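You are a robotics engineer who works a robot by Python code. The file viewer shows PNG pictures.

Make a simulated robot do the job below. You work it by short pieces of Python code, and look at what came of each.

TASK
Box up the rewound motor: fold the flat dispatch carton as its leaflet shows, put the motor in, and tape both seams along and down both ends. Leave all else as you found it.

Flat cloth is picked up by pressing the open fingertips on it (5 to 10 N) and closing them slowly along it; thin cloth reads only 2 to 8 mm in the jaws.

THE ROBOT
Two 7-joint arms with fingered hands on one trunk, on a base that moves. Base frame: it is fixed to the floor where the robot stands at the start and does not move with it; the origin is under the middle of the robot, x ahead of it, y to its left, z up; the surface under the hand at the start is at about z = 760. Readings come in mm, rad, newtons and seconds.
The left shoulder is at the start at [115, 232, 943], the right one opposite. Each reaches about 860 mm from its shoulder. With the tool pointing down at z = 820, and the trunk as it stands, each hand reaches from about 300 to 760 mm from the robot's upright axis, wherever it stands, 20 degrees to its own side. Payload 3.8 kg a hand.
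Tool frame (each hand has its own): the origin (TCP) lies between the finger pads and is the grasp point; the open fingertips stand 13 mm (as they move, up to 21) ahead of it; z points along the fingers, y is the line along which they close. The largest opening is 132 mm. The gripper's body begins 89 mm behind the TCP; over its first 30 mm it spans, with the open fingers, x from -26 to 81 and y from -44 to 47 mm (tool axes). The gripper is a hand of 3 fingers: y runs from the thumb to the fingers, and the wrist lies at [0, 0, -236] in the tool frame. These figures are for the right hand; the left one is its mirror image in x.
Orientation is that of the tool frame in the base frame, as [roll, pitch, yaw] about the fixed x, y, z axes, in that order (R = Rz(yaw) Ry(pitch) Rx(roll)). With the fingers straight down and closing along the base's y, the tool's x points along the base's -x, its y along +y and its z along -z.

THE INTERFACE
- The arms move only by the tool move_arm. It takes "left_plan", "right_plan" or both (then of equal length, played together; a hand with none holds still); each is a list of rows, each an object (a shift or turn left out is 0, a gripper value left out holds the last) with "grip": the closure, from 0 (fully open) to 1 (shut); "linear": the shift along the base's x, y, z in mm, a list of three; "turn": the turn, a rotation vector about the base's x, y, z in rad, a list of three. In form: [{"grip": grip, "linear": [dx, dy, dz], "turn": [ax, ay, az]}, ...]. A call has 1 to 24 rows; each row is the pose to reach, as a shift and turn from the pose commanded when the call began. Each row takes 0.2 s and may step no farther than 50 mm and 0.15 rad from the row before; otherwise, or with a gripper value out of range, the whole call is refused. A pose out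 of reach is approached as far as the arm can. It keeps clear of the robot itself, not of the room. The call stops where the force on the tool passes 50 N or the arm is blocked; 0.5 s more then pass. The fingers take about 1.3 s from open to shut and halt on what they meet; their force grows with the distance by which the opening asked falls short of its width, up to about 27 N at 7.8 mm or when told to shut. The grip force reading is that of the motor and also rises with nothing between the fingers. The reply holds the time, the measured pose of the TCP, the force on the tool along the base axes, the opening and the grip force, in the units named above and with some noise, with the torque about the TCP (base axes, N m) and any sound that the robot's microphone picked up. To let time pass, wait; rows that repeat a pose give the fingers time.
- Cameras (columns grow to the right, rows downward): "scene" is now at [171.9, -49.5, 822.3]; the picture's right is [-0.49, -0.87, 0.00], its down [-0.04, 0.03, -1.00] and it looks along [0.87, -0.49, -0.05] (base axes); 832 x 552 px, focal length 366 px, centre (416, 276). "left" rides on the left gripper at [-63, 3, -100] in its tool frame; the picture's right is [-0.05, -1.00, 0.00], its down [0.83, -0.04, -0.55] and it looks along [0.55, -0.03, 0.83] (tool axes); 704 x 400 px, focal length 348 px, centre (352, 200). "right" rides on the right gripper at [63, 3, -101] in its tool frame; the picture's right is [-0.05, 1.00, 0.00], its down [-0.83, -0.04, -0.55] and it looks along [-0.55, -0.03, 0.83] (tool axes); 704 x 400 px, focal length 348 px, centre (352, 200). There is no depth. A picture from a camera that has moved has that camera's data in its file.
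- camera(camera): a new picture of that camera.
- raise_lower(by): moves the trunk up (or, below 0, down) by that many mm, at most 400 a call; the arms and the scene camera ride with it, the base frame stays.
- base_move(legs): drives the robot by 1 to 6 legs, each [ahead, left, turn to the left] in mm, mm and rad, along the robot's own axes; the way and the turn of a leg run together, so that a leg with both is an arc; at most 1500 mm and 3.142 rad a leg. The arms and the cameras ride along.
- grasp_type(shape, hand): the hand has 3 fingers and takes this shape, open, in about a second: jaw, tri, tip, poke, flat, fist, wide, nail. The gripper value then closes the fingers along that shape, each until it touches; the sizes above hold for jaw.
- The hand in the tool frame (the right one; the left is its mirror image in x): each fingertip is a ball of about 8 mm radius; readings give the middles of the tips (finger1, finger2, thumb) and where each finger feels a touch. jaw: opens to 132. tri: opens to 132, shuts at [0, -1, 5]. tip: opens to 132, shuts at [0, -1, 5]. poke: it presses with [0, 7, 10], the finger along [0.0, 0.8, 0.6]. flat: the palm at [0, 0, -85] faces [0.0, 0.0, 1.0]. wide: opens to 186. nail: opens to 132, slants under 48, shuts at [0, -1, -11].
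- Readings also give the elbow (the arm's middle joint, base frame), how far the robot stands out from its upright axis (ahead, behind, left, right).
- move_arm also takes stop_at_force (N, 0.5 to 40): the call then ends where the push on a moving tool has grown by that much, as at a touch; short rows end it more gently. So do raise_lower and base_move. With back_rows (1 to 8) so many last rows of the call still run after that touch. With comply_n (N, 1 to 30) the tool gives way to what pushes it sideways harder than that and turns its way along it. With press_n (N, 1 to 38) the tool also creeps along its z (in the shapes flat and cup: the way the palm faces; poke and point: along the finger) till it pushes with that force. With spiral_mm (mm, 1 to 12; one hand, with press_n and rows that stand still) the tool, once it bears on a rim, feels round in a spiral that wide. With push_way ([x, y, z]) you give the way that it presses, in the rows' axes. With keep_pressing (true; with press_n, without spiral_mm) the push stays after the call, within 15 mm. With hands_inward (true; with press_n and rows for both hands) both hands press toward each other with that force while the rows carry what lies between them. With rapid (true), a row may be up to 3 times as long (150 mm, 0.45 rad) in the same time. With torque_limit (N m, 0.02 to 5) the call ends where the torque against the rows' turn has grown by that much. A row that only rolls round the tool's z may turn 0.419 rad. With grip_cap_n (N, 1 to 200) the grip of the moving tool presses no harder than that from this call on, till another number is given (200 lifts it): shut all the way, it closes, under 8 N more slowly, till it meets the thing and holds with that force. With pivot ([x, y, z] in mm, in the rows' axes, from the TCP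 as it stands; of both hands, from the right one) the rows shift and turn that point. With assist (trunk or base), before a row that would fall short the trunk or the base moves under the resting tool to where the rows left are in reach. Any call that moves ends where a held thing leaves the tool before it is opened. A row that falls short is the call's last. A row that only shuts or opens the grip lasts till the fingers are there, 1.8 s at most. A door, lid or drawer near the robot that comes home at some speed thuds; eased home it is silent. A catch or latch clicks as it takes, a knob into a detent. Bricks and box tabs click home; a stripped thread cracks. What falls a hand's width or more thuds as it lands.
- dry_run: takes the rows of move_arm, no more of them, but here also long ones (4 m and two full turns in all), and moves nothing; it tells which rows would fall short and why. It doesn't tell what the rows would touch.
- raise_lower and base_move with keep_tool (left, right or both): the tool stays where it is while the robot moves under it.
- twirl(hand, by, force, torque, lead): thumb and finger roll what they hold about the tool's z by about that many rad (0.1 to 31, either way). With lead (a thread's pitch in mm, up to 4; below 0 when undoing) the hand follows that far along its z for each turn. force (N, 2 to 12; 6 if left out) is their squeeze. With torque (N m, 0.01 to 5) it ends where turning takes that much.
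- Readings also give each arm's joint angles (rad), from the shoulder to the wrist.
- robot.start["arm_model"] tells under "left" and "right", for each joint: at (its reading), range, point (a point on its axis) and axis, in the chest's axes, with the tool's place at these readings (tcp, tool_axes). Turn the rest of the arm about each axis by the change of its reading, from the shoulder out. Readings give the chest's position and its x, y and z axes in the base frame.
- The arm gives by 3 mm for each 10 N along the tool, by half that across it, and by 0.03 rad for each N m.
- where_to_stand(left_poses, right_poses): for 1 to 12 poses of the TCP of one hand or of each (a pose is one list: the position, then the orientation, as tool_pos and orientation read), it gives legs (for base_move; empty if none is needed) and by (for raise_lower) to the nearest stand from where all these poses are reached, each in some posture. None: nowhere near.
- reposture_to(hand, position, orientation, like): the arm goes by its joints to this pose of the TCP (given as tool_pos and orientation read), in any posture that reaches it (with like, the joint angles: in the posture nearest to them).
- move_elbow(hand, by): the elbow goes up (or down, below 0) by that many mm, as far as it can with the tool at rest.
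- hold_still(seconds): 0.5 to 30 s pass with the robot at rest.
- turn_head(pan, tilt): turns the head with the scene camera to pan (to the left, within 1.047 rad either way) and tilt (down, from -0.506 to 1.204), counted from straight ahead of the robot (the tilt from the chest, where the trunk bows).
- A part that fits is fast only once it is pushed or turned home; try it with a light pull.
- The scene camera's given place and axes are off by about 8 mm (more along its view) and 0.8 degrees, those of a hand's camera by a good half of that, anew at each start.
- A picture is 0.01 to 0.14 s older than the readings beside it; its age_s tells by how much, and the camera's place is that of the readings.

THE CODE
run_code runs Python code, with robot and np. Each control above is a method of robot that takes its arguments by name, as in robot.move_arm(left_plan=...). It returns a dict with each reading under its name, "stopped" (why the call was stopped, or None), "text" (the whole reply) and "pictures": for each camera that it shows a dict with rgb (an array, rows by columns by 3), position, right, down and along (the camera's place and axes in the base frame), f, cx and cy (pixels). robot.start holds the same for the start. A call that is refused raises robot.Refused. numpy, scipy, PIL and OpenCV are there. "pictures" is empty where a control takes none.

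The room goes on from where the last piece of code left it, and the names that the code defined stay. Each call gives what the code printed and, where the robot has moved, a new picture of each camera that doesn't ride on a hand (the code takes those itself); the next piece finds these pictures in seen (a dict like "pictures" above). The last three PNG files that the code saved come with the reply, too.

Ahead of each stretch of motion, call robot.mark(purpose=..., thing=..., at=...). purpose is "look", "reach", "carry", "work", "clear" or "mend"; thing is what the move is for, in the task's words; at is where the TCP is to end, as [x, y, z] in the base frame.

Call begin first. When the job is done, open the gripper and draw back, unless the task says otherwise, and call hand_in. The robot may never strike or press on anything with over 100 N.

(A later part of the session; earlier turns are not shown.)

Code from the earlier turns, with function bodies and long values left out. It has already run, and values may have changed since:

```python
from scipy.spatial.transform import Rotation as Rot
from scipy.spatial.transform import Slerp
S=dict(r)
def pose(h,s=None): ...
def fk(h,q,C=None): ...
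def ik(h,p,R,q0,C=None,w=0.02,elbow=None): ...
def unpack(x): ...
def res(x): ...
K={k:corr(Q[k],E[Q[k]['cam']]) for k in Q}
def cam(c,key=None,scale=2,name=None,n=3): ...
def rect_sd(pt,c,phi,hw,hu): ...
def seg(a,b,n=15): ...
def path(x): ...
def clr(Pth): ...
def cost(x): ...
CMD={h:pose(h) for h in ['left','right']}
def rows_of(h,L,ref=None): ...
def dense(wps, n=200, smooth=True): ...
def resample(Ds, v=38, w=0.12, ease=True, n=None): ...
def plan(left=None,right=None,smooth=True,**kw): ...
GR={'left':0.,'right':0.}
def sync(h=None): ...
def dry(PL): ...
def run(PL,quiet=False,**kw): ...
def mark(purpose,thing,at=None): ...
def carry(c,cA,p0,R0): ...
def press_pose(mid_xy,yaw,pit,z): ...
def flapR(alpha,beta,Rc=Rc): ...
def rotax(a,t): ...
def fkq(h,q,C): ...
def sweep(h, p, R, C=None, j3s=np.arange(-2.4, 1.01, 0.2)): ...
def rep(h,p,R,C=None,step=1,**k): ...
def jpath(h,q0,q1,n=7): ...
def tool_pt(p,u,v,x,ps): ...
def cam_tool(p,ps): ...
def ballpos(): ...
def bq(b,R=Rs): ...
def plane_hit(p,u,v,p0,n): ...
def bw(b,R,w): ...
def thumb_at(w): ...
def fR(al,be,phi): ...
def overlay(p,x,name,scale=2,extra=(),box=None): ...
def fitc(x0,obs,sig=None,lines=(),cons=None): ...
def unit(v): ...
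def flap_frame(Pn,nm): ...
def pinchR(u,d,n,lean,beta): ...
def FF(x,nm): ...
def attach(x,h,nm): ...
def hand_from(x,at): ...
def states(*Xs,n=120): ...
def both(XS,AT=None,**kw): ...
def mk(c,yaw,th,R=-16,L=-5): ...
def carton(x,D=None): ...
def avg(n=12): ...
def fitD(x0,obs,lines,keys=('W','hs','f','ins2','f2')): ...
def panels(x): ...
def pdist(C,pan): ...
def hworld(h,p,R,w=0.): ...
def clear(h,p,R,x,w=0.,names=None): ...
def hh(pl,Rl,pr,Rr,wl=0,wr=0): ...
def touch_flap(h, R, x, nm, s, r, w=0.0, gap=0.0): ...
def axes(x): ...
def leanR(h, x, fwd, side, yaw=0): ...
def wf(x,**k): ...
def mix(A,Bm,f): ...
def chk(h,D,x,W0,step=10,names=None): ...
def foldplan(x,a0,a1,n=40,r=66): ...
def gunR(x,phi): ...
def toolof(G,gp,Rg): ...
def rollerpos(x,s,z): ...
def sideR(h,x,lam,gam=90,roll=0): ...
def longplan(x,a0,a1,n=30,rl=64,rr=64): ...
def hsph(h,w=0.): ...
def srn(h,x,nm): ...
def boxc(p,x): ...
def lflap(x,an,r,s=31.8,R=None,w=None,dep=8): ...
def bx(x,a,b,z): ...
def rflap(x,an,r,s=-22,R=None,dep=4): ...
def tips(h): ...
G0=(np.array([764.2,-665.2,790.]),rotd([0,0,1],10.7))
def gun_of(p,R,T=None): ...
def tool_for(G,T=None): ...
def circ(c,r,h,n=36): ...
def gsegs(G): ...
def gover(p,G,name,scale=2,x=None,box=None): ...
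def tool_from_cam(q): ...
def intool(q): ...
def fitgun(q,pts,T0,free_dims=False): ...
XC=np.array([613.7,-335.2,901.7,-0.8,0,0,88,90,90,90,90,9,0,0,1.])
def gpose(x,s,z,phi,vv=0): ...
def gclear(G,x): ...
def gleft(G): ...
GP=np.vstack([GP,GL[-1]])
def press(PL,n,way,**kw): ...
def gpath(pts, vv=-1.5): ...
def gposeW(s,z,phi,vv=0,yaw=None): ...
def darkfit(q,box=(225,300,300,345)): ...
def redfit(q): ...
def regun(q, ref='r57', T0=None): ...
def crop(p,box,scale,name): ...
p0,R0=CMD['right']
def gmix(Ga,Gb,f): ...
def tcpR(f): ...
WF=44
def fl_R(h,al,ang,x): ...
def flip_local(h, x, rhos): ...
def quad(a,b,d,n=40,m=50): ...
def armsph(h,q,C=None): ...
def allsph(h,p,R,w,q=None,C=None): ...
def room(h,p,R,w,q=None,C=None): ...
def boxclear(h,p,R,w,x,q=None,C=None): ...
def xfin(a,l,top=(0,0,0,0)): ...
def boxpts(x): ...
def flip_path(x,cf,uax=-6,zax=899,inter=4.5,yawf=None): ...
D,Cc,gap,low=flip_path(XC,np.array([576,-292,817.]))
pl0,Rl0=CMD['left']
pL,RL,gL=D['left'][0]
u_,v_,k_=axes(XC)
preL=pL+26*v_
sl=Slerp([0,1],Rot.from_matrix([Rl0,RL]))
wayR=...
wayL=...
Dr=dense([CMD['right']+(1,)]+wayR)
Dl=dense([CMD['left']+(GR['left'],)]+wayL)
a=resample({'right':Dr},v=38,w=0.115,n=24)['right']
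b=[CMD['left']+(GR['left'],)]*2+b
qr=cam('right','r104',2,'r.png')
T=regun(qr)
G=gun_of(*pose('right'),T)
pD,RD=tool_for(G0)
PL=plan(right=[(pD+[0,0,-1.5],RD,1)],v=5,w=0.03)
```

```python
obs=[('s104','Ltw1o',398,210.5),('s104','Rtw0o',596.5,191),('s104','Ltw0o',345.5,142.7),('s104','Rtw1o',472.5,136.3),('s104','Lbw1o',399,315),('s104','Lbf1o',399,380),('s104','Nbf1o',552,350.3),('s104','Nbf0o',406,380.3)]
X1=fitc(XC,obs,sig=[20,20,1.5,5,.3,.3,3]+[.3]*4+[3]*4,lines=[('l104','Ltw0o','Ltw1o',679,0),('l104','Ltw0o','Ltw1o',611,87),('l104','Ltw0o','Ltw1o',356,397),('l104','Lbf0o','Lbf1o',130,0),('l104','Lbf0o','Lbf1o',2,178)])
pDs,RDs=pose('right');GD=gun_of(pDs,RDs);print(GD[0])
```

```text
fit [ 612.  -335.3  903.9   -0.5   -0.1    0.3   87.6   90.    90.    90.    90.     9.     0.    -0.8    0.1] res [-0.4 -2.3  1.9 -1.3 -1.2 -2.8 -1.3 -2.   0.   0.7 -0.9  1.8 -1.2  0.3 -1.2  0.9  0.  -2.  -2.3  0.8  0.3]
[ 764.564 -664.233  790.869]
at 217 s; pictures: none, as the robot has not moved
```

```python
pR,RR,gR=D['right'][0];preR=pR-24*v_
p1,R1=CMD['right'];sr=Slerp([0,1],Rot.from_matrix([R1,RR]));go=1-136/186
wayR=[(p1+[-8,0,48],R1,go),(np.array([622,-585,892.]),sr(0.3).as_matrix(),go+0.12),(preR+[0,-35,8],sr(0.85).as_matrix(),gR),(preR,RR,gR)]
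GR['right']=go
PL=plan(right=wayR,v=36,w=0.125)
q=np.array(S['right_joint angles']);GPw=GP@GD[1].T+GD[0]
for p,R,g in PL['right']:
    q,e=ik('right',p,R,q);A,r=hworld('right',p,R,186*(1-g));print(p.round(),round(186*(1-g)),q.round(2),room('right',p,R,186*(1-g),q),boxclear('right',p,R,186*(1-g),XC),round((np.linalg.norm(A[:,None]-GPw[None],axis=2)-r[:,None]).min()))
mark('clear','tape gun',p1)
run({'right':[(p1,R1,go)]},quiet=True);print(S['right_gripper_width'],S['stopped'])
mark('reach','carton',preR)
run(PL)
qr=cam('right','r105',2,'r.png')
```

```text
[ 645. -625.  810.] 136 [ 0.89  0.9  -0.38  0.78  1.16 -1.21 -1.95] {'stand': 504, 'bench': 34, 'wall': 111} ('Rb', 116) 10
[ 640. -625.  839.] 136 [ 0.87  0.95 -0.37  0.89  1.17 -1.27 -1.88] {'stand': 504, 'bench': 62, 'wall': 111} ('Rw', 111) 19
[ 635. -622.  858.] 131 [ 0.89  0.97 -0.33  0.87  1.23 -1.33 -1.85] {'stand': 505, 'bench': 72, 'wall': 109} ('Rw', 112) 23
[ 631. -614.  872.] 126 [ 0.9   0.97 -0.29  0.85  1.29 -1.39 -1.79] {'stand': 501, 'bench': 79, 'wall': 102} ('Rw', 107) 26
[ 627. -602.  883.] 122 [ 0.9   0.97 -0.26  0.84  1.34 -1.44 -1.73] {'stand': 493, 'bench': 84, 'wall': 96} ('Rw', 98) 31
[ 624. -591.  890.] 116 [ 0.9   0.97 -0.22  0.83  1.39 -1.47 -1.66] {'stand': 485, 'bench': 86, 'wall': 91} ('Rw', 90) 32
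[ 621. -581.  893.] 110 [ 0.89  0.96 -0.19  0.82  1.44 -1.49 -1.6 ] {'stand': 480, 'bench': 86, 'wall': 85} ('Rw', 85) 33
[ 618. -571.  896.] 101 [ 0.87  0.95 -0.15  0.81  1.49 -1.51 -1.53] {'stand': 476, 'bench': 87, 'wall': 79} ('Rw', 81) 34
[ 615. -562.  899.] 93 [ 0.84  0.94 -0.11  0.81  1.54 -1.52 -1.46] {'stand': 473, 'bench': 89, 'wall': 75} ('Rw', 78) 36
[ 612. -552.  901.] 85 [ 0.81  0.92 -0.07  0.83  1.59 -1.52 -1.38] {'stand': 470, 'bench': 92, 'wall': 71} ('Rw', 75) 41
[ 609. -542.  903.] 76 [ 0.77  0.91 -0.03  0.85  1.64 -1.51 -1.3 ] {'stand': 466, 'bench': 95, 'wall': 70} ('Rw', 71) 50
[ 607. -532.  905.] 67 [ 0.73  0.89  0.02  0.89  1.69 -1.49 -1.22] {'stand': 461, 'bench': 99, 'wall': 71} ('Rw', 66) 61
[ 605. -521.  906.] 59 [ 0.68  0.86  0.06  0.93  1.73 -1.47 -1.13] {'stand': 456, 'bench': 103, 'wall': 74} ('Rw', 61) 70
[ 604. -509.  906.] 51 [ 0.63  0.83  0.09  0.97  1.77 -1.43 -1.05] {'stand': 449, 'bench': 107, 'wall': 80} ('Rw', 54) 79
[ 604. -497.  906.] 44 [ 0.59  0.79  0.13  1.02  1.81 -1.38 -0.96] {'stand': 440, 'bench': 107, 'wall': 89} ('Rw', 45) 87
[ 604. -482.  903.] 44 [ 0.54  0.75  0.15  1.08  1.83 -1.33 -0.88] {'stand': 428, 'bench': 101, 'wall': 103} ('Rw', 33) 97
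[ 604. -470.  900.] 44 [ 0.51  0.71  0.17  1.12  1.85 -1.28 -0.83] {'stand': 419, 'bench': 97, 'wall': 114} ('Rw', 24) 93
[ 604. -464.  898.] 44 [ 0.49  0.69  0.17  1.14  1.86 -1.26 -0.8 ] {'stand': 415, 'bench': 95, 'wall': 120} ('Rw', 20) 90
131.6 None
t 222.3 stopped: None
left p [ 608.1 -206.7  902.5] z [ 0.39 -0.82 -0.42] y [-0.58  0.13 -0.8 ] F [0.2 0.4 0.2] T [-0.05  0.02  0.  ] w 44.6 gf 0.0
   q [ 1.38  0.66 -1.54  1.41 -0.68  0.08 -0.59] elbow [ 359.  209. 1119.]
right p [ 604.4 -465.9  899.1] z [ 0.54  0.8  -0.25] y [ 0.58 -0.14  0.8 ] F [ 0.5 -0.2  0.2] T [-0.01 -0.03  0.02] w 43.9 gf 0.0
   q [ 0.49  0.7   0.16  1.13  1.87 -1.25 -0.81] elbow [ 192. -571.  960.]
  >> right joints allow a turn about the tool's z of: [4.189, -2.094]
  >> stops so far: 1
at 222 s; pictures: scene, r.png
```

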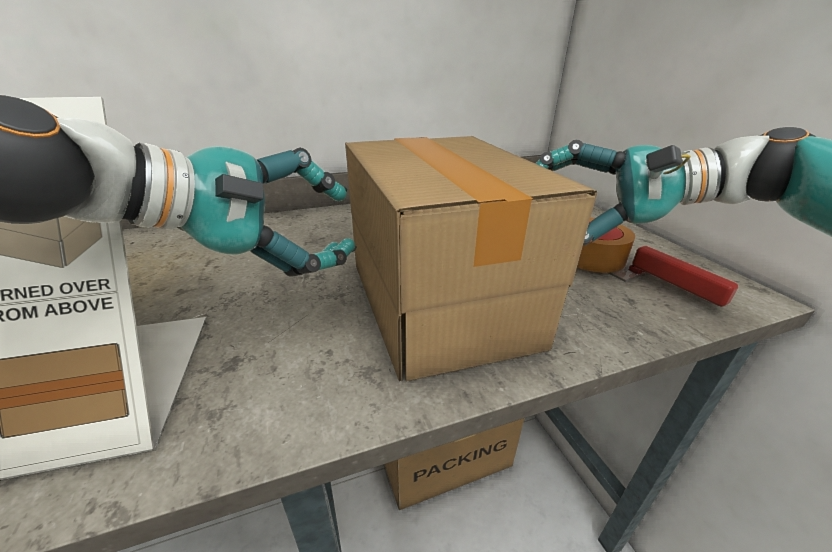

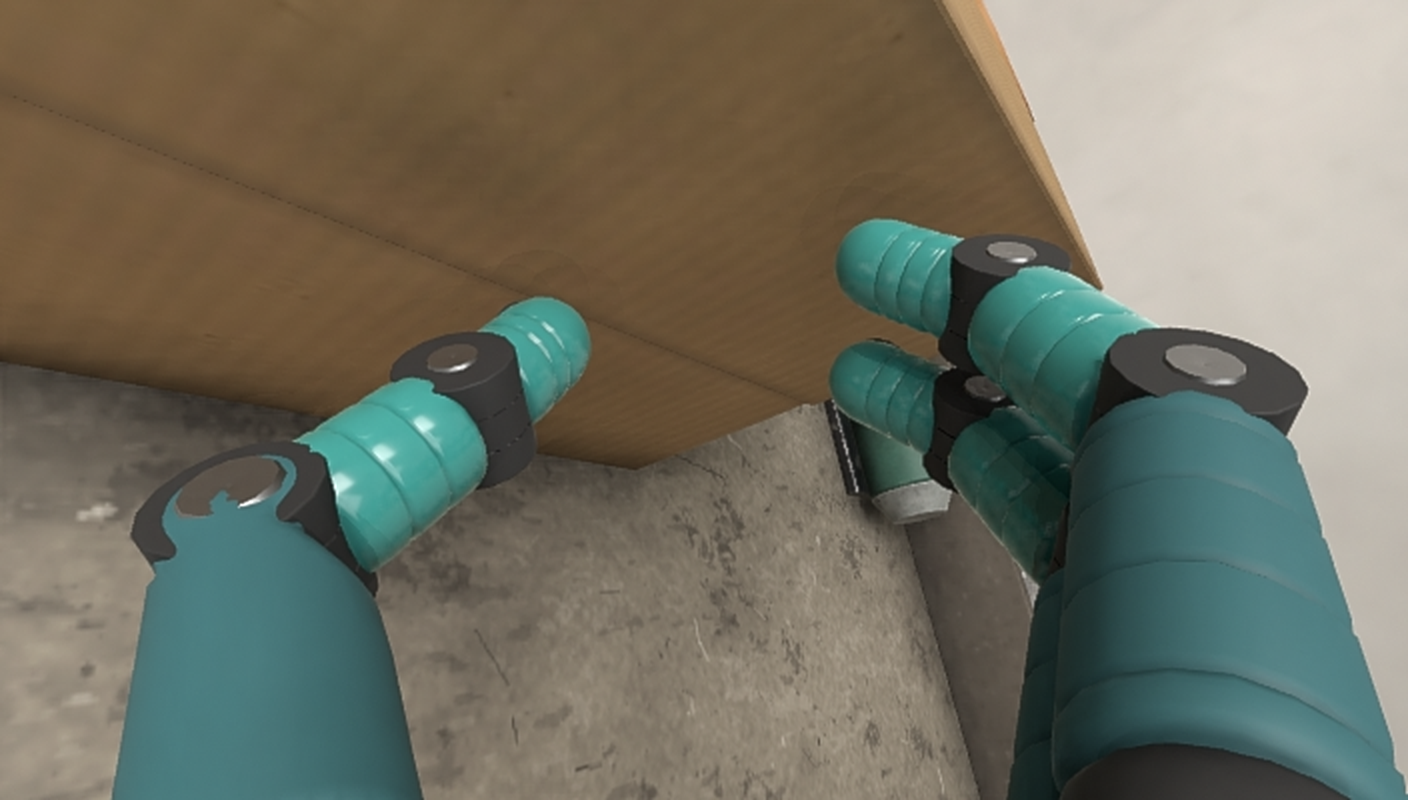

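```python
for h in ('left','right'):
    p,R=pose(h);print(h,((np.array(tips(h))-p)@R).round(1), CMD[h][0].round(1))
r=dry(D)
```

```text
left [[-12.1  29.7   5. ]
 [ 12.1  28.8   5.3]
 [  0.  -30.9   3.4]] [ 609.4 -205.9  901.1]
right [[ 12.1  30.9   6.6]
 [-12.2  29.7   4.6]
 [ -0.2 -30.5   3.8]] [ 603.9 -464.3  898.5]
DRY 91 rows: every row is in reach
left fingertips at the last pose, as now bent (base frame): [[467.0, -385.0, 872.0], [485.0, -377.0, 858.0], [440.0, -374.0, 817.0]]
right fingertips at the last pose, as now bent (base frame): [[374.0, -573.0, 813.0], [363.0, -554.0, 824.0], [403.0, -570.0, 867.0]]
at 222 s; pictures: scene
```

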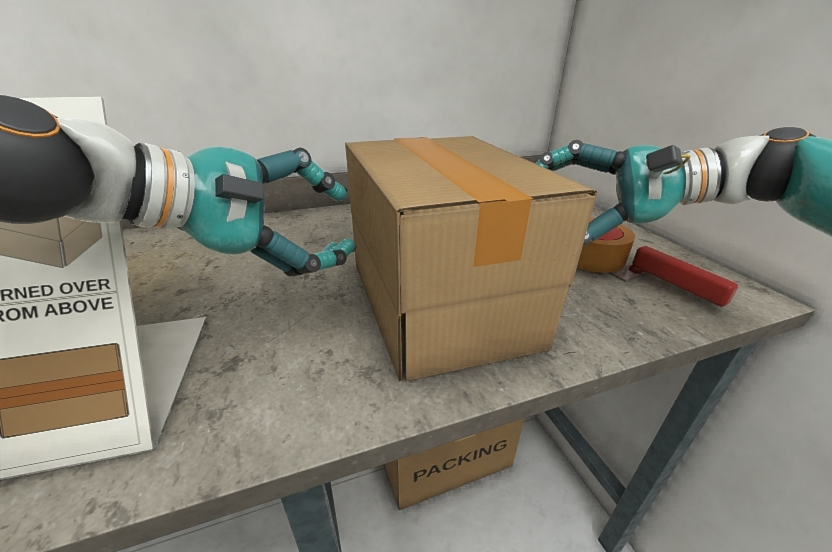

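```python
mark('reach','carton',D['right'][0][0])
PL=resample({h:dense([CMD[h]+(GR[h],),D[h][0]]) for h in D},n=5)
run(PL)
```

```text
t 223.8 stopped: None
left p [ 611.3 -223.9  902.4] z [ 0.4  -0.82 -0.42] y [-0.58  0.13 -0.8 ] F [ 1.2 10.7  1.4] T [-0.12 -0.02  0.13] w 45.2 gf 0.0
   q [ 1.41  0.62 -1.57  1.38 -0.66  0.04 -0.56] elbow [ 361.  193. 1121.]
right p [ 603.5 -445.9  899. ] z [ 0.54  0.8  -0.26] y [ 0.58 -0.13  0.81] F [ -0.7 -11.5   0.2] T [-0.33 -0.02  0.2 ] w 44.2 gf 0.0
   q [ 0.48  0.68  0.14  1.21  1.84 -1.21 -0.76] elbow [ 183. -566.  954.]
  >> left_touch: [-, [16.0, 28.6, 13.8], [4.9, -34.3, 13.2]]
  >> right_touch: [-, -, [5.7, -33.0, 15.0]]
  >> left joints allow a turn about the tool's z of: [3.142, -5.411]
  >> right joints allow a turn about the tool's z of: [4.189, -2.269]
  >> stops so far: 1
at 224 s; pictures: scene
```

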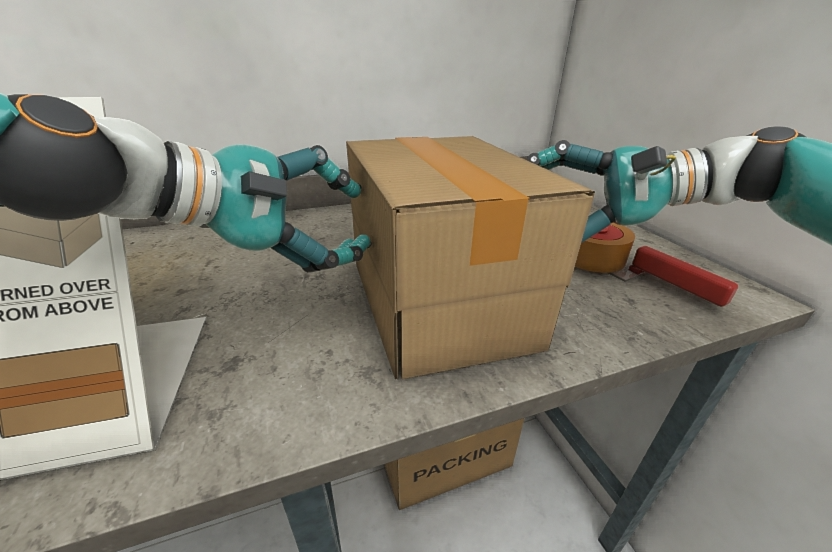

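```python
i1=9
mark('carry','carton',D['right'][i1][0])
PL=resample({h:D[h][:i1+1] for h in D},v=14,w=0.075);print(len(PL['left']))
run(PL)
qr=cam('right','r106',1,'r.png');ql=cam('left','l106',1,'l.png')
```

```text
7
t 225.7 stopped: None
left p [ 595.1 -223.3  961.9] z [ 0.23 -0.83 -0.5 ] y [-0.8   0.13 -0.58] F [ 2.4 12.7  0.9] T [-0.03 -0.06  0.03] w 44.2 gf 0.1
   q [ 1.63  0.68 -1.66  1.4  -0.46  0.29 -0.31] elbow [ 372.  193. 1193.]
right p [ 586.8 -446.4  960.5] z [ 0.42  0.82 -0.39] y [ 0.8  -0.13  0.59] F [ -0.6 -12.8  -2.2] T [-0.15  0.04  0.19] w 44.3 gf 0.0
   q [ 0.53  0.84  0.08  1.33  1.83 -1.32 -0.27] elbow [ 195. -599.  995.]
  >> left_touch: [-, [15.6, 29.7, 14.3], [4.5, -34.4, 14.3]]
  >> right_touch: [[15.2, 30.2, 13.9], -, [4.7, -35.9, 14.1]]
  >> left joints allow a turn about the tool's z of: [3.142, -4.538]
  >> right joints allow a turn about the tool's z of: [3.665, -2.618]
  >> stops so far: 1
at 226 s; pictures: scene, r.png, l.png
```

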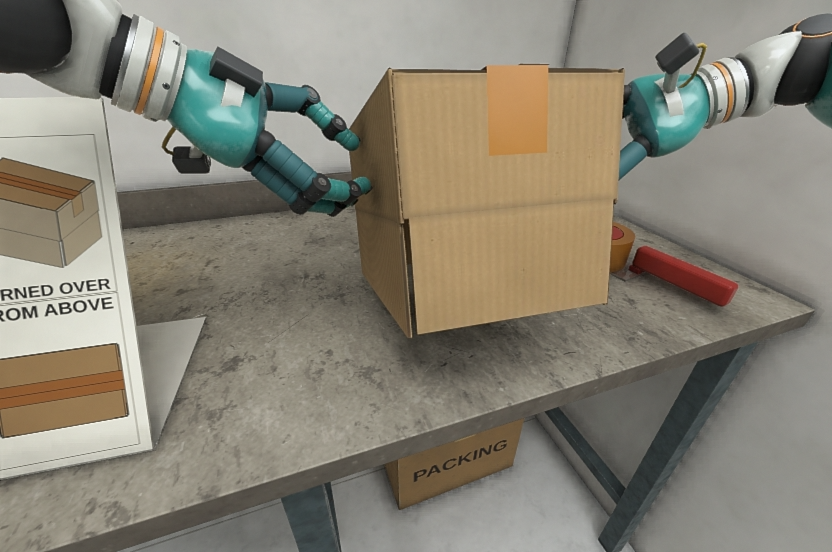

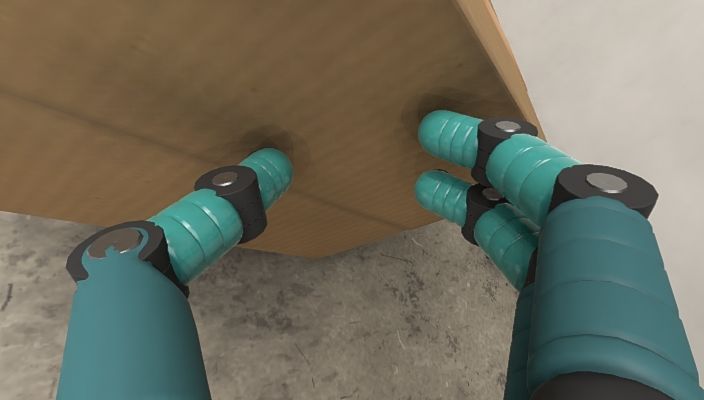

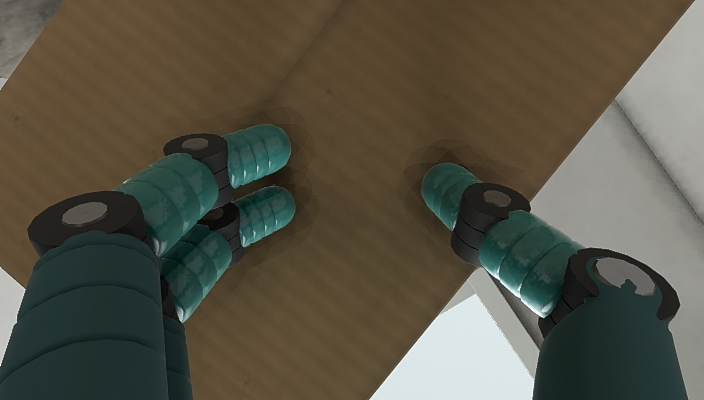

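```python
PL=resample({h:D[h][i1:] for h in D},v=30,w=0.135);print(len(PL['left']))
for h in D:
    q=np.array(S[h+'_joint angles'])
    for i,(p,R,g) in enumerate(PL[h]):
        q,e=ik(h,p,R,q)
        if i%2: print(h,i,p.round(),q.round(2),room(h,p,R,WF,q),fk(h,q)[2][3].round())
r=dry(PL)
```

```text
26
left 1 [ 576. -230.  973.] [ 1.64  0.68 -1.65  1.39 -0.38  0.41 -0.23] {'stand': 58, 'bench': 179, 'wall': 572} [ 371.  191. 1197.]
left 3 [ 547. -230.  979.] [ 1.59  0.69 -1.6   1.38 -0.27  0.56 -0.15] {'stand': 57, 'bench': 192, 'wall': 572} [ 369.  198. 1185.]
left 5 [ 523. -230.  978.] [ 1.5   0.69 -1.55  1.37 -0.15  0.66 -0.1 ] {'stand': 50, 'bench': 176, 'wall': 572} [ 364.  206. 1159.]
left 7 [ 509. -230.  975.] [ 1.4   0.68 -1.49  1.36 -0.04  0.72 -0.04] {'stand': 39, 'bench': 159, 'wall': 572} [ 357.  212. 1129.]
left 9 [ 506. -231.  973.] [ 1.3   0.66 -1.44  1.35  0.08  0.73  0.01] {'stand': 32, 'bench': 146, 'wall': 572} [ 348.  216. 1098.]
left 11 [ 503. -231.  969.] [ 1.2   0.66 -1.38  1.39  0.2   0.69  0.06] {'stand': 36, 'bench': 138, 'wall': 572} [ 334.  223. 1069.]
left 13 [ 500. -230.  959.] [ 1.08  0.63 -1.32  1.41  0.32  0.66  0.1 ] {'stand': 41, 'bench': 121, 'wall': 573} [ 315.  227. 1035.]
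left 15 [ 498. -224.  947.] [ 0.95  0.62 -1.25  1.48  0.44  0.57  0.12] {'stand': 55, 'bench': 97, 'wall': 578} [ 291.  235. 1005.]
left 17 [ 508. -214.  934.] [ 0.85  0.62 -1.18  1.55  0.56  0.45  0.16] {'stand': 64, 'bench': 88, 'wall': 587} [269. 241. 982.]
left 19 [ 527. -203.  918.] [ 0.78  0.61 -1.09  1.59  0.68  0.29  0.21] {'stand': 63, 'bench': 87, 'wall': 599} [253. 244. 968.]
left 21 [ 547. -193.  897.] [ 0.75  0.59 -1.02  1.6   0.8   0.1   0.29] {'stand': 54, 'bench': 74, 'wall': 609} [246. 243. 961.]
left 23 [ 559. -187.  865.] [ 0.77  0.59 -1.01  1.57  0.91 -0.05  0.4 ] {'stand': 41, 'bench': 54, 'wall': 615} [251. 240. 964.]
left 25 [ 560. -187.  842.] [ 0.82  0.6  -1.08  1.53  1.01 -0.07  0.47] {'stand': 32, 'bench': 38, 'wall': 615} [263. 238. 975.]
right 1 [ 570. -440.  972.] [ 0.56  0.88  0.06  1.34  1.88 -1.4  -0.11] {'stand': 393, 'bench': 188, 'wall': 135} [ 201. -606. 1007.]
right 3 [ 542. -440.  979.] [ 0.58  0.92  0.03  1.3   1.97 -1.53  0.07] {'stand': 396, 'bench': 202, 'wall': 124} [ 203. -612. 1018.]
right 5 [ 518. -440.  978.] [ 0.58  0.92  0.01  1.23  2.07 -1.64  0.21] {'stand': 398, 'bench': 196, 'wall': 114} [ 204. -612. 1018.]
right 7 [ 505. -440.  975.] [ 0.59  0.89 -0.01  1.14  2.17 -1.72  0.34] {'stand': 400, 'bench': 187, 'wall': 106} [ 209. -606. 1013.]
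right 9 [ 503. -440.  973.] [ 0.6   0.86 -0.03  1.04  2.26 -1.76  0.48] {'stand': 400, 'bench': 172, 'wall': 101} [ 214. -597. 1006.]
right 11 [ 501. -439.  969.] [ 0.55  0.83 -0.02  1.02  2.35 -1.73  0.66] {'stand': 401, 'bench': 153, 'wall': 100} [ 203. -593.  992.]
right 13 [ 497. -439.  959.] [ 0.43  0.82  0.01  1.14  2.42 -1.58  0.86] {'stand': 402, 'bench': 135, 'wall': 103} [ 169. -598.  976.]
right 15 [ 495. -434.  948.] [ 0.3   0.82  0.02  1.29  2.44 -1.39  1.06] {'stand': 397, 'bench': 119, 'wall': 115} [ 133. -605.  965.]
right 17 [ 505. -425.  936.] [ 0.23  0.84 -0.01  1.42  2.43 -1.18  1.28] {'stand': 387, 'bench': 108, 'wall': 134} [ 112. -611.  965.]
right 19 [ 524. -414.  921.] [ 0.23  0.9  -0.1   1.5   2.38 -0.98  1.52] {'stand': 374, 'bench': 99, 'wall': 144} [ 112. -621.  976.]
right 21 [ 544. -403.  900.] [ 0.3   0.97 -0.24  1.51  2.32 -0.84  1.8 ] {'stand': 360, 'bench': 84, 'wall': 134} [ 130. -631.  996.]
right 23 [ 557. -397.  868.] [ 0.42  1.02 -0.41  1.45  2.26 -0.81  2.07] {'stand': 354, 'bench': 61, 'wall': 132} [ 158. -633. 1014.]
right 25 [ 559. -397.  844.] [ 0.48  1.01 -0.49  1.37  2.24 -0.85  2.17] {'stand': 353, 'bench': 43, 'wall': 137} [ 174. -628. 1017.]
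DRY 26 rows: every row is in reach
left fingertips at the last pose, as now bent (base frame): [[467.0, -385.0, 872.0], [485.0, -377.0, 859.0], [440.0, -374.0, 817.0]]
right fingertips at the last pose, as now bent (base frame): [[374.0, -573.0, 814.0], [363.0, -554.0, 824.0], [404.0, -570.0, 868.0]]
at 226 s; pictures: scene
```

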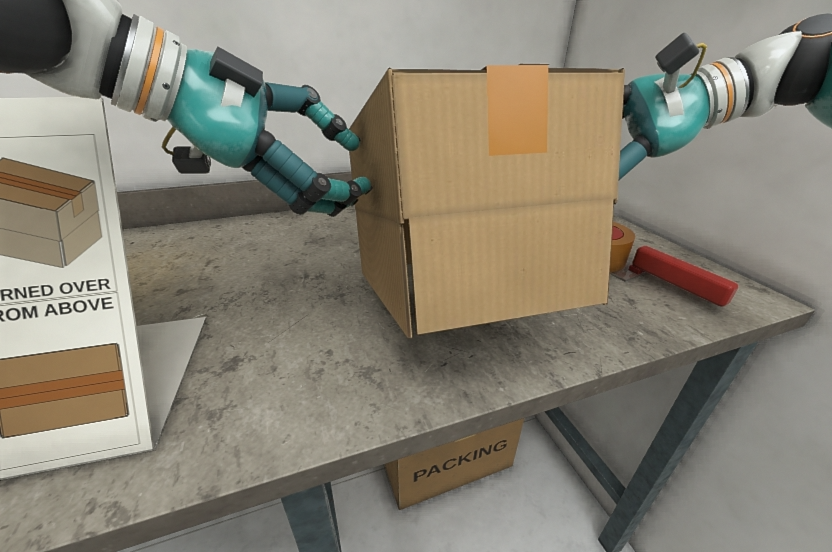

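```python
i2=80
mark('work','turn the carton over',D['right'][i2][0])
PL=resample({h:D[h][i1:i2+1] for h in D},v=30,w=0.125,n=24)
run(PL)
qr=cam('right','r107',1,'r.png');ql=cam('left','l107',1,'l.png');qs=cam('scene','s107',2,'s.png')
```

```text
t 231.1 stopped: None
left p [ 549.5 -186.6  892.2] z [ 0.54 -0.84 -0.05] y [0.28 0.12 0.95] F [-0.3 11.8 -0.2] T [-0.13 -0.02 -0.03] w 41.6 gf 0.9
   q [ 0.74  0.61 -1.01  1.61  0.87  0.08  0.27] elbow [245. 246. 960.]
right p [ 547.1 -406.7  895.9] z [ 0.51  0.82 -0.25] y [-0.27 -0.12 -0.95] F [  0.3 -12.5  -1. ] T [ 0.11  0.02 -0.04] w 44.2 gf 0.0
   q [ 0.31  1.   -0.28  1.5   2.35 -0.82  1.82] elbow [ 132. -635. 1001.]
  >> left_touch: [[-16.1, 26.0, 13.2], -, [-4.9, -30.8, 14.1]]
  >> right_touch: [-, [-15.6, 28.9, 13.5], [-5.2, -36.3, 13.8]]
  >> left joints allow a turn about the tool's z of: [5.236, -3.142]
  >> right joints allow a turn about the tool's z of: [1.396, -5.061]
  >> stops so far: 1
at 231 s; pictures: scene, r.png, l.png, s.png
```

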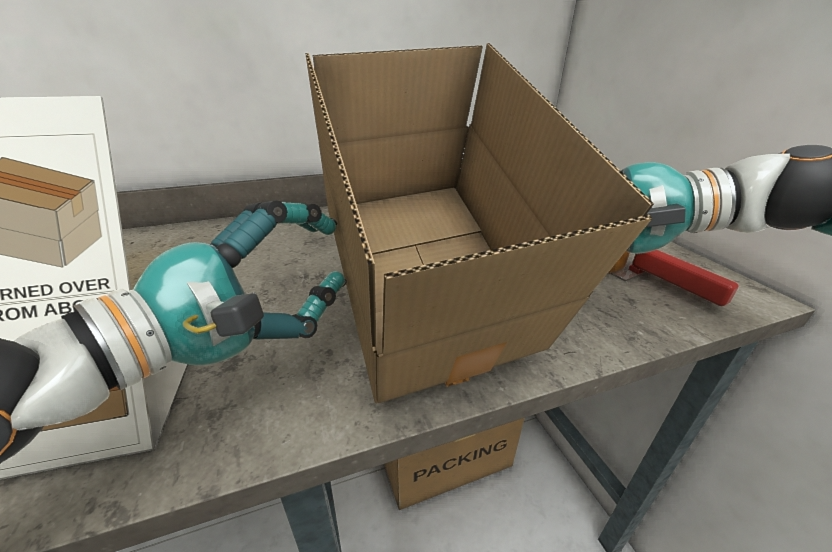

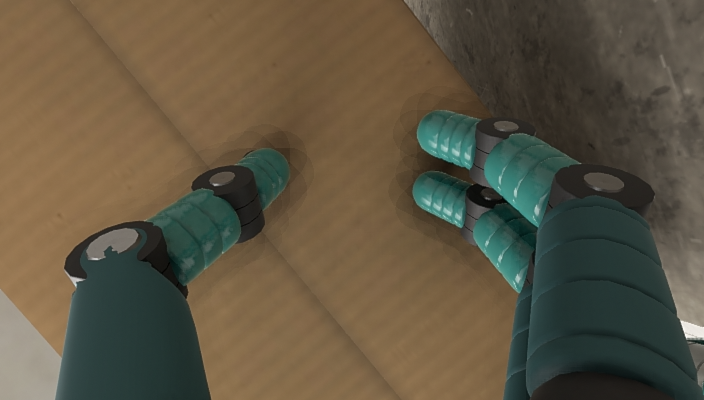

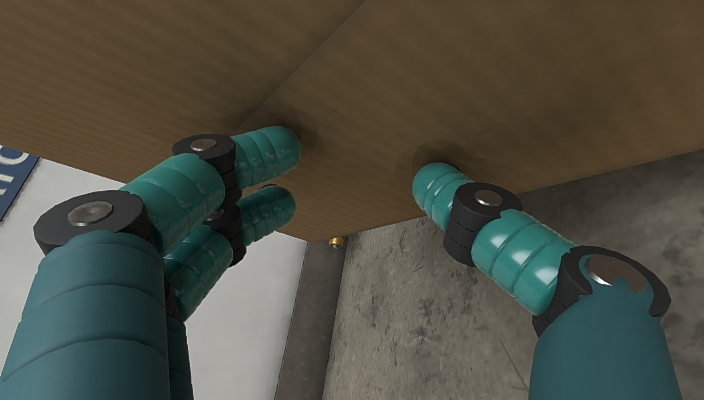

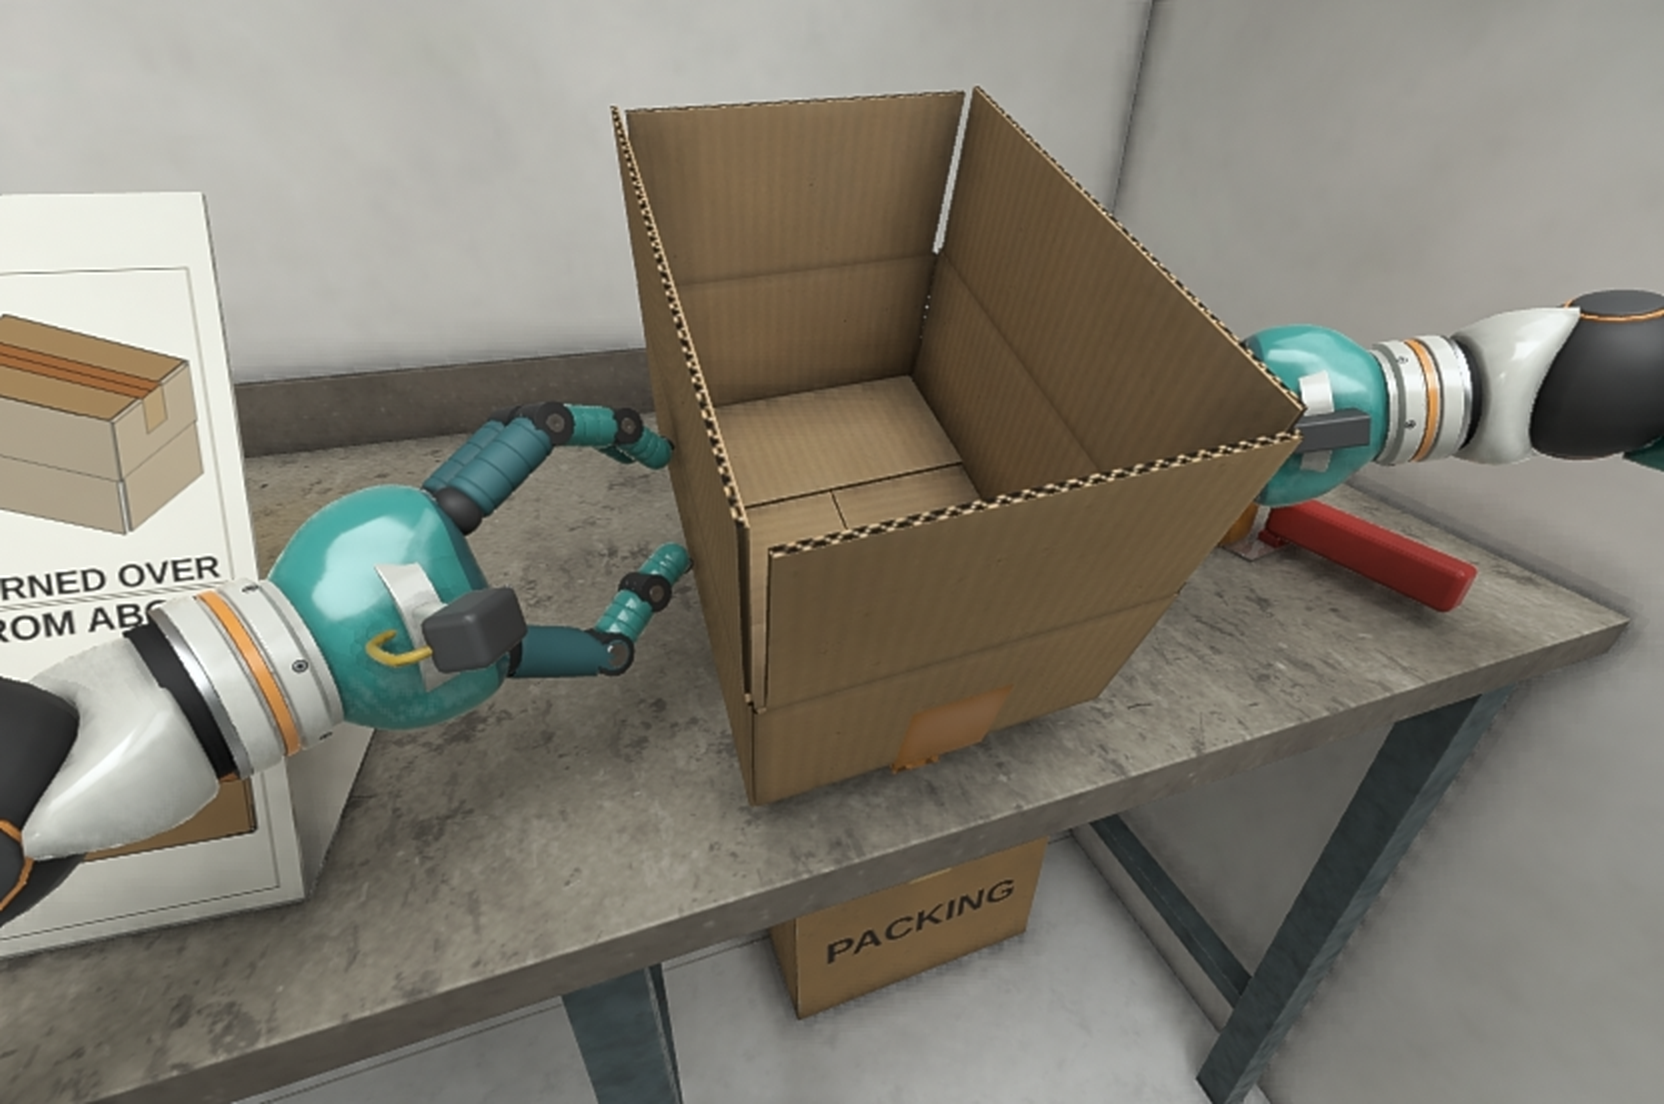

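```python
o2=[('Ltf0',614,107),('Ltf1',742,523),('Ftf1',625,111),('Ftf0',963,92),('Rtf1',975,88),('Rtf0',1303,407),('Ntf0',770,551),('Ntf1',1298,436),('Lbw1o',755,804),('Rbw0o',1100,697),('Ltw1o',750,697),('Rtw0o',1182,587)]
obs=[('s107',k,u/2,v/2) for k,u,v in o2]+[('l107','Lbw0o',308,241)]
lines=[('l107','Lbw0o','Lbw1o',703,149),('l107','Lbw0o','Lbw1o',520,192),('l107','Lth0o','Lth1o',365,0),('l107','Lth0o','Lth1o',245,115),('r107','Rbw0o','Rbw1o',403,0),('r107','Rbw0o','Rbw1o',495,117),('r107','Rth0o','Rth1o',70,0),('r107','Rth0o','Rth1o',398,397)]
x0=np.array([Cc[i2][0]-5,Cc[i2][1],Cc[i2][2]-3,0,-20,0,92,0,0,0,0,90,90,90,90.])
X2=fitc(x0,obs,sig=[30,30,30,10,15,10,3]+[8]*4+[.1]*4,lines=lines);print(x0.round(1))
overlay(K['s107'],X2,'s.png')
```

```text
fit [ 559.7 -296.4  883.5    0.5  -20.8   -3.4   90.2   -2.5    1.     1.2   -2.3   90.    90.    90.    90. ] res [-1.9  0.5  1.4  1.7 -5.6  2.4 -2.3  1.3 -0.8 -0.6  1.   3.  -7.1  1.9 -1.7  2.  -2.9 -2.6 -4.2  0.4 -3.4  0.1 -1.1 -1.7  3.1  0.6  7.1  4.7  5.3  0.6 -2.6
 -2.7 -0.4 -2.5]
[ 562.2 -296.9  885.4    0.   -20.     0.    92.     0.     0.     0.     0.    90.    90.    90.    90. ]
at 231 s; pictures: s.png
```

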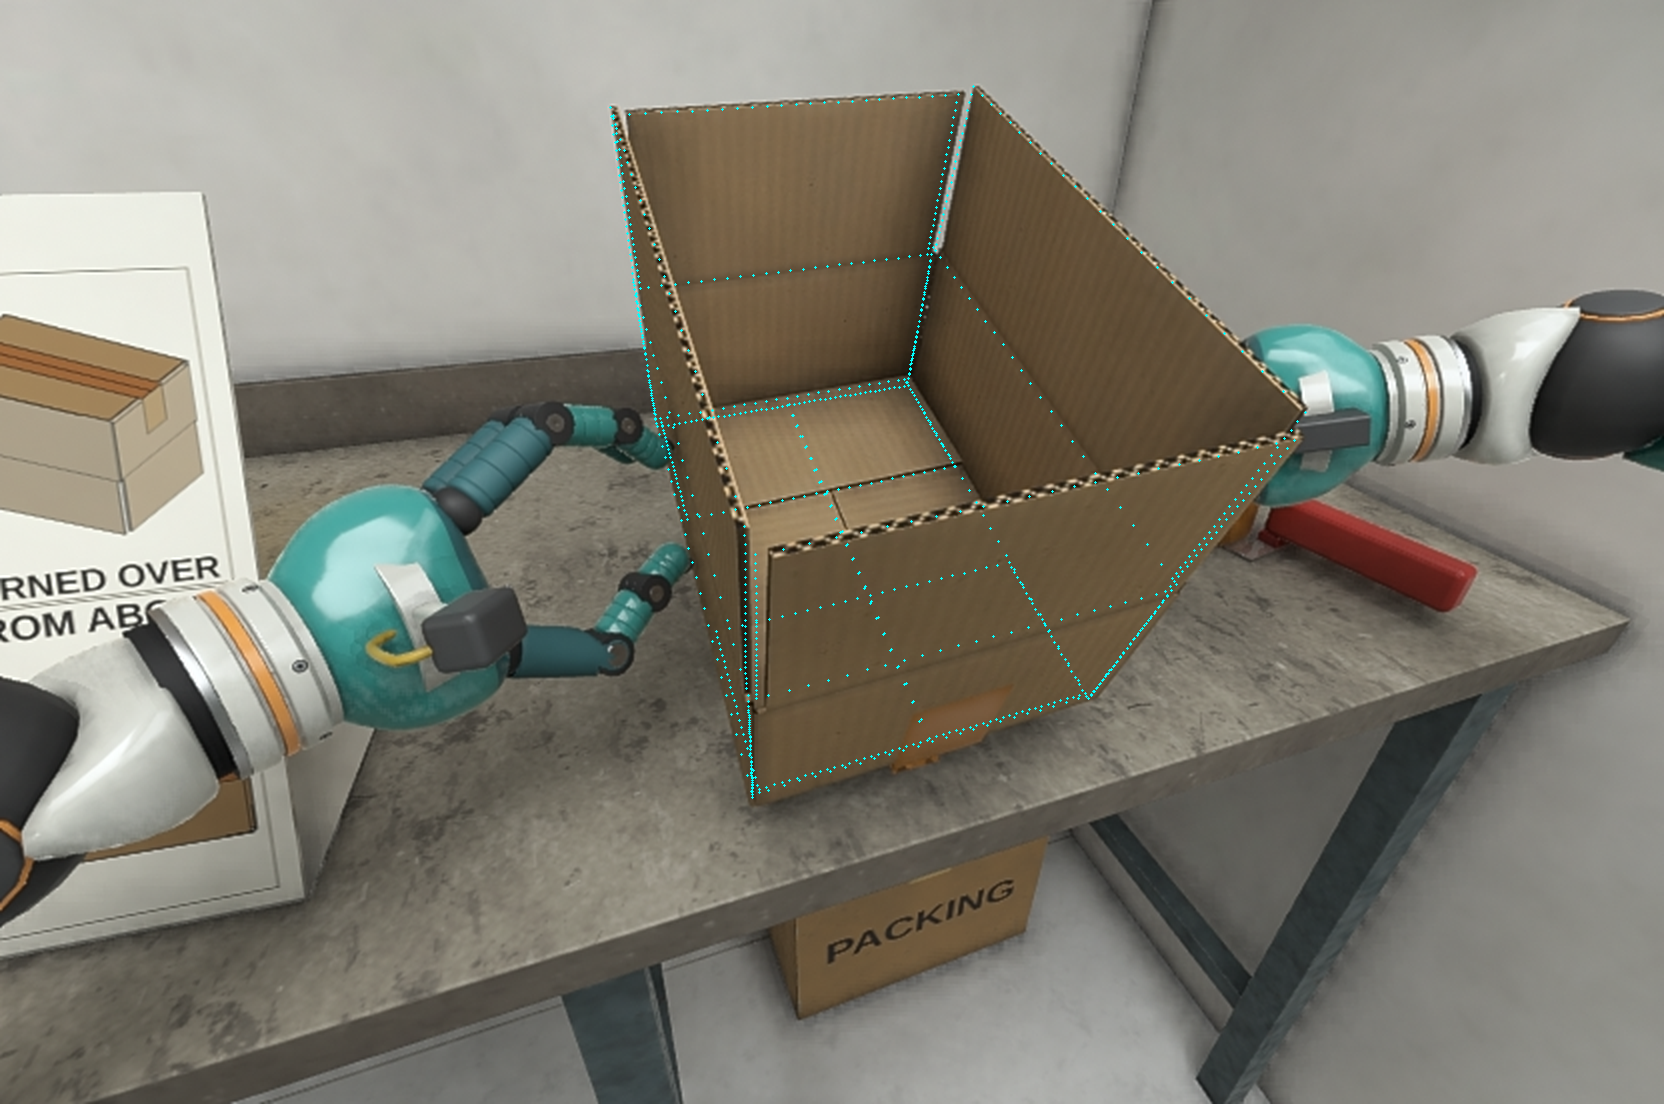

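```python
D2={h:D[h][i2:]+[(D[h][-1][0]-[0,0,dz],D[h][-1][1],D[h][-1][2]) for dz in (4,8,11,14)] for h in D}
mark('carry','carton',D2['right'][-1][0])
PL=resample(D2,v=11,w=0.085);print(len(PL['left']))
run(PL)
qs=cam('scene','s108',2,'s.png');qr=cam('right','r108',1,'r.png');ql=cam('left','l108',1,'l.png')
```

```text
8
t 233.2 stopped: None
left p [ 561.  -181.9  827.3] z [ 0.52 -0.81 -0.26] y [0.59 0.12 0.8 ] F [-0.4 11.9 -0.7] T [0.04 0.03 0.02] w 41.8 gf 0.5
   q [ 0.82  0.6  -1.11  1.5   1.06 -0.04  0.41] elbow [266. 236. 975.]
right p [ 560.3 -404.   831.2] z [ 0.42  0.8  -0.43] y [-0.58 -0.12 -0.8 ] F [  1.1 -11.6   0.6] T [-0.04  0.11 -0.02] w 42.4 gf 0.0
   q [ 0.49  1.   -0.51  1.32  2.27 -0.86  2.12] elbow [ 174. -627. 1015.]
  >> left_touch: [[-15.5, 26.3, 13.0], -, [-4.5, -30.4, 13.9]]
  >> right_touch: [-, [-16.5, 29.6, 15.8], [-5.2, -33.3, 14.3]]
  >> left joints allow a turn about the tool's z of: [6.283, -3.491]
  >> right joints allow a turn about the tool's z of: [1.222, -5.236]
  >> stops so far: 1
at 233 s; pictures: scene, s.png, r.png, l.png
```

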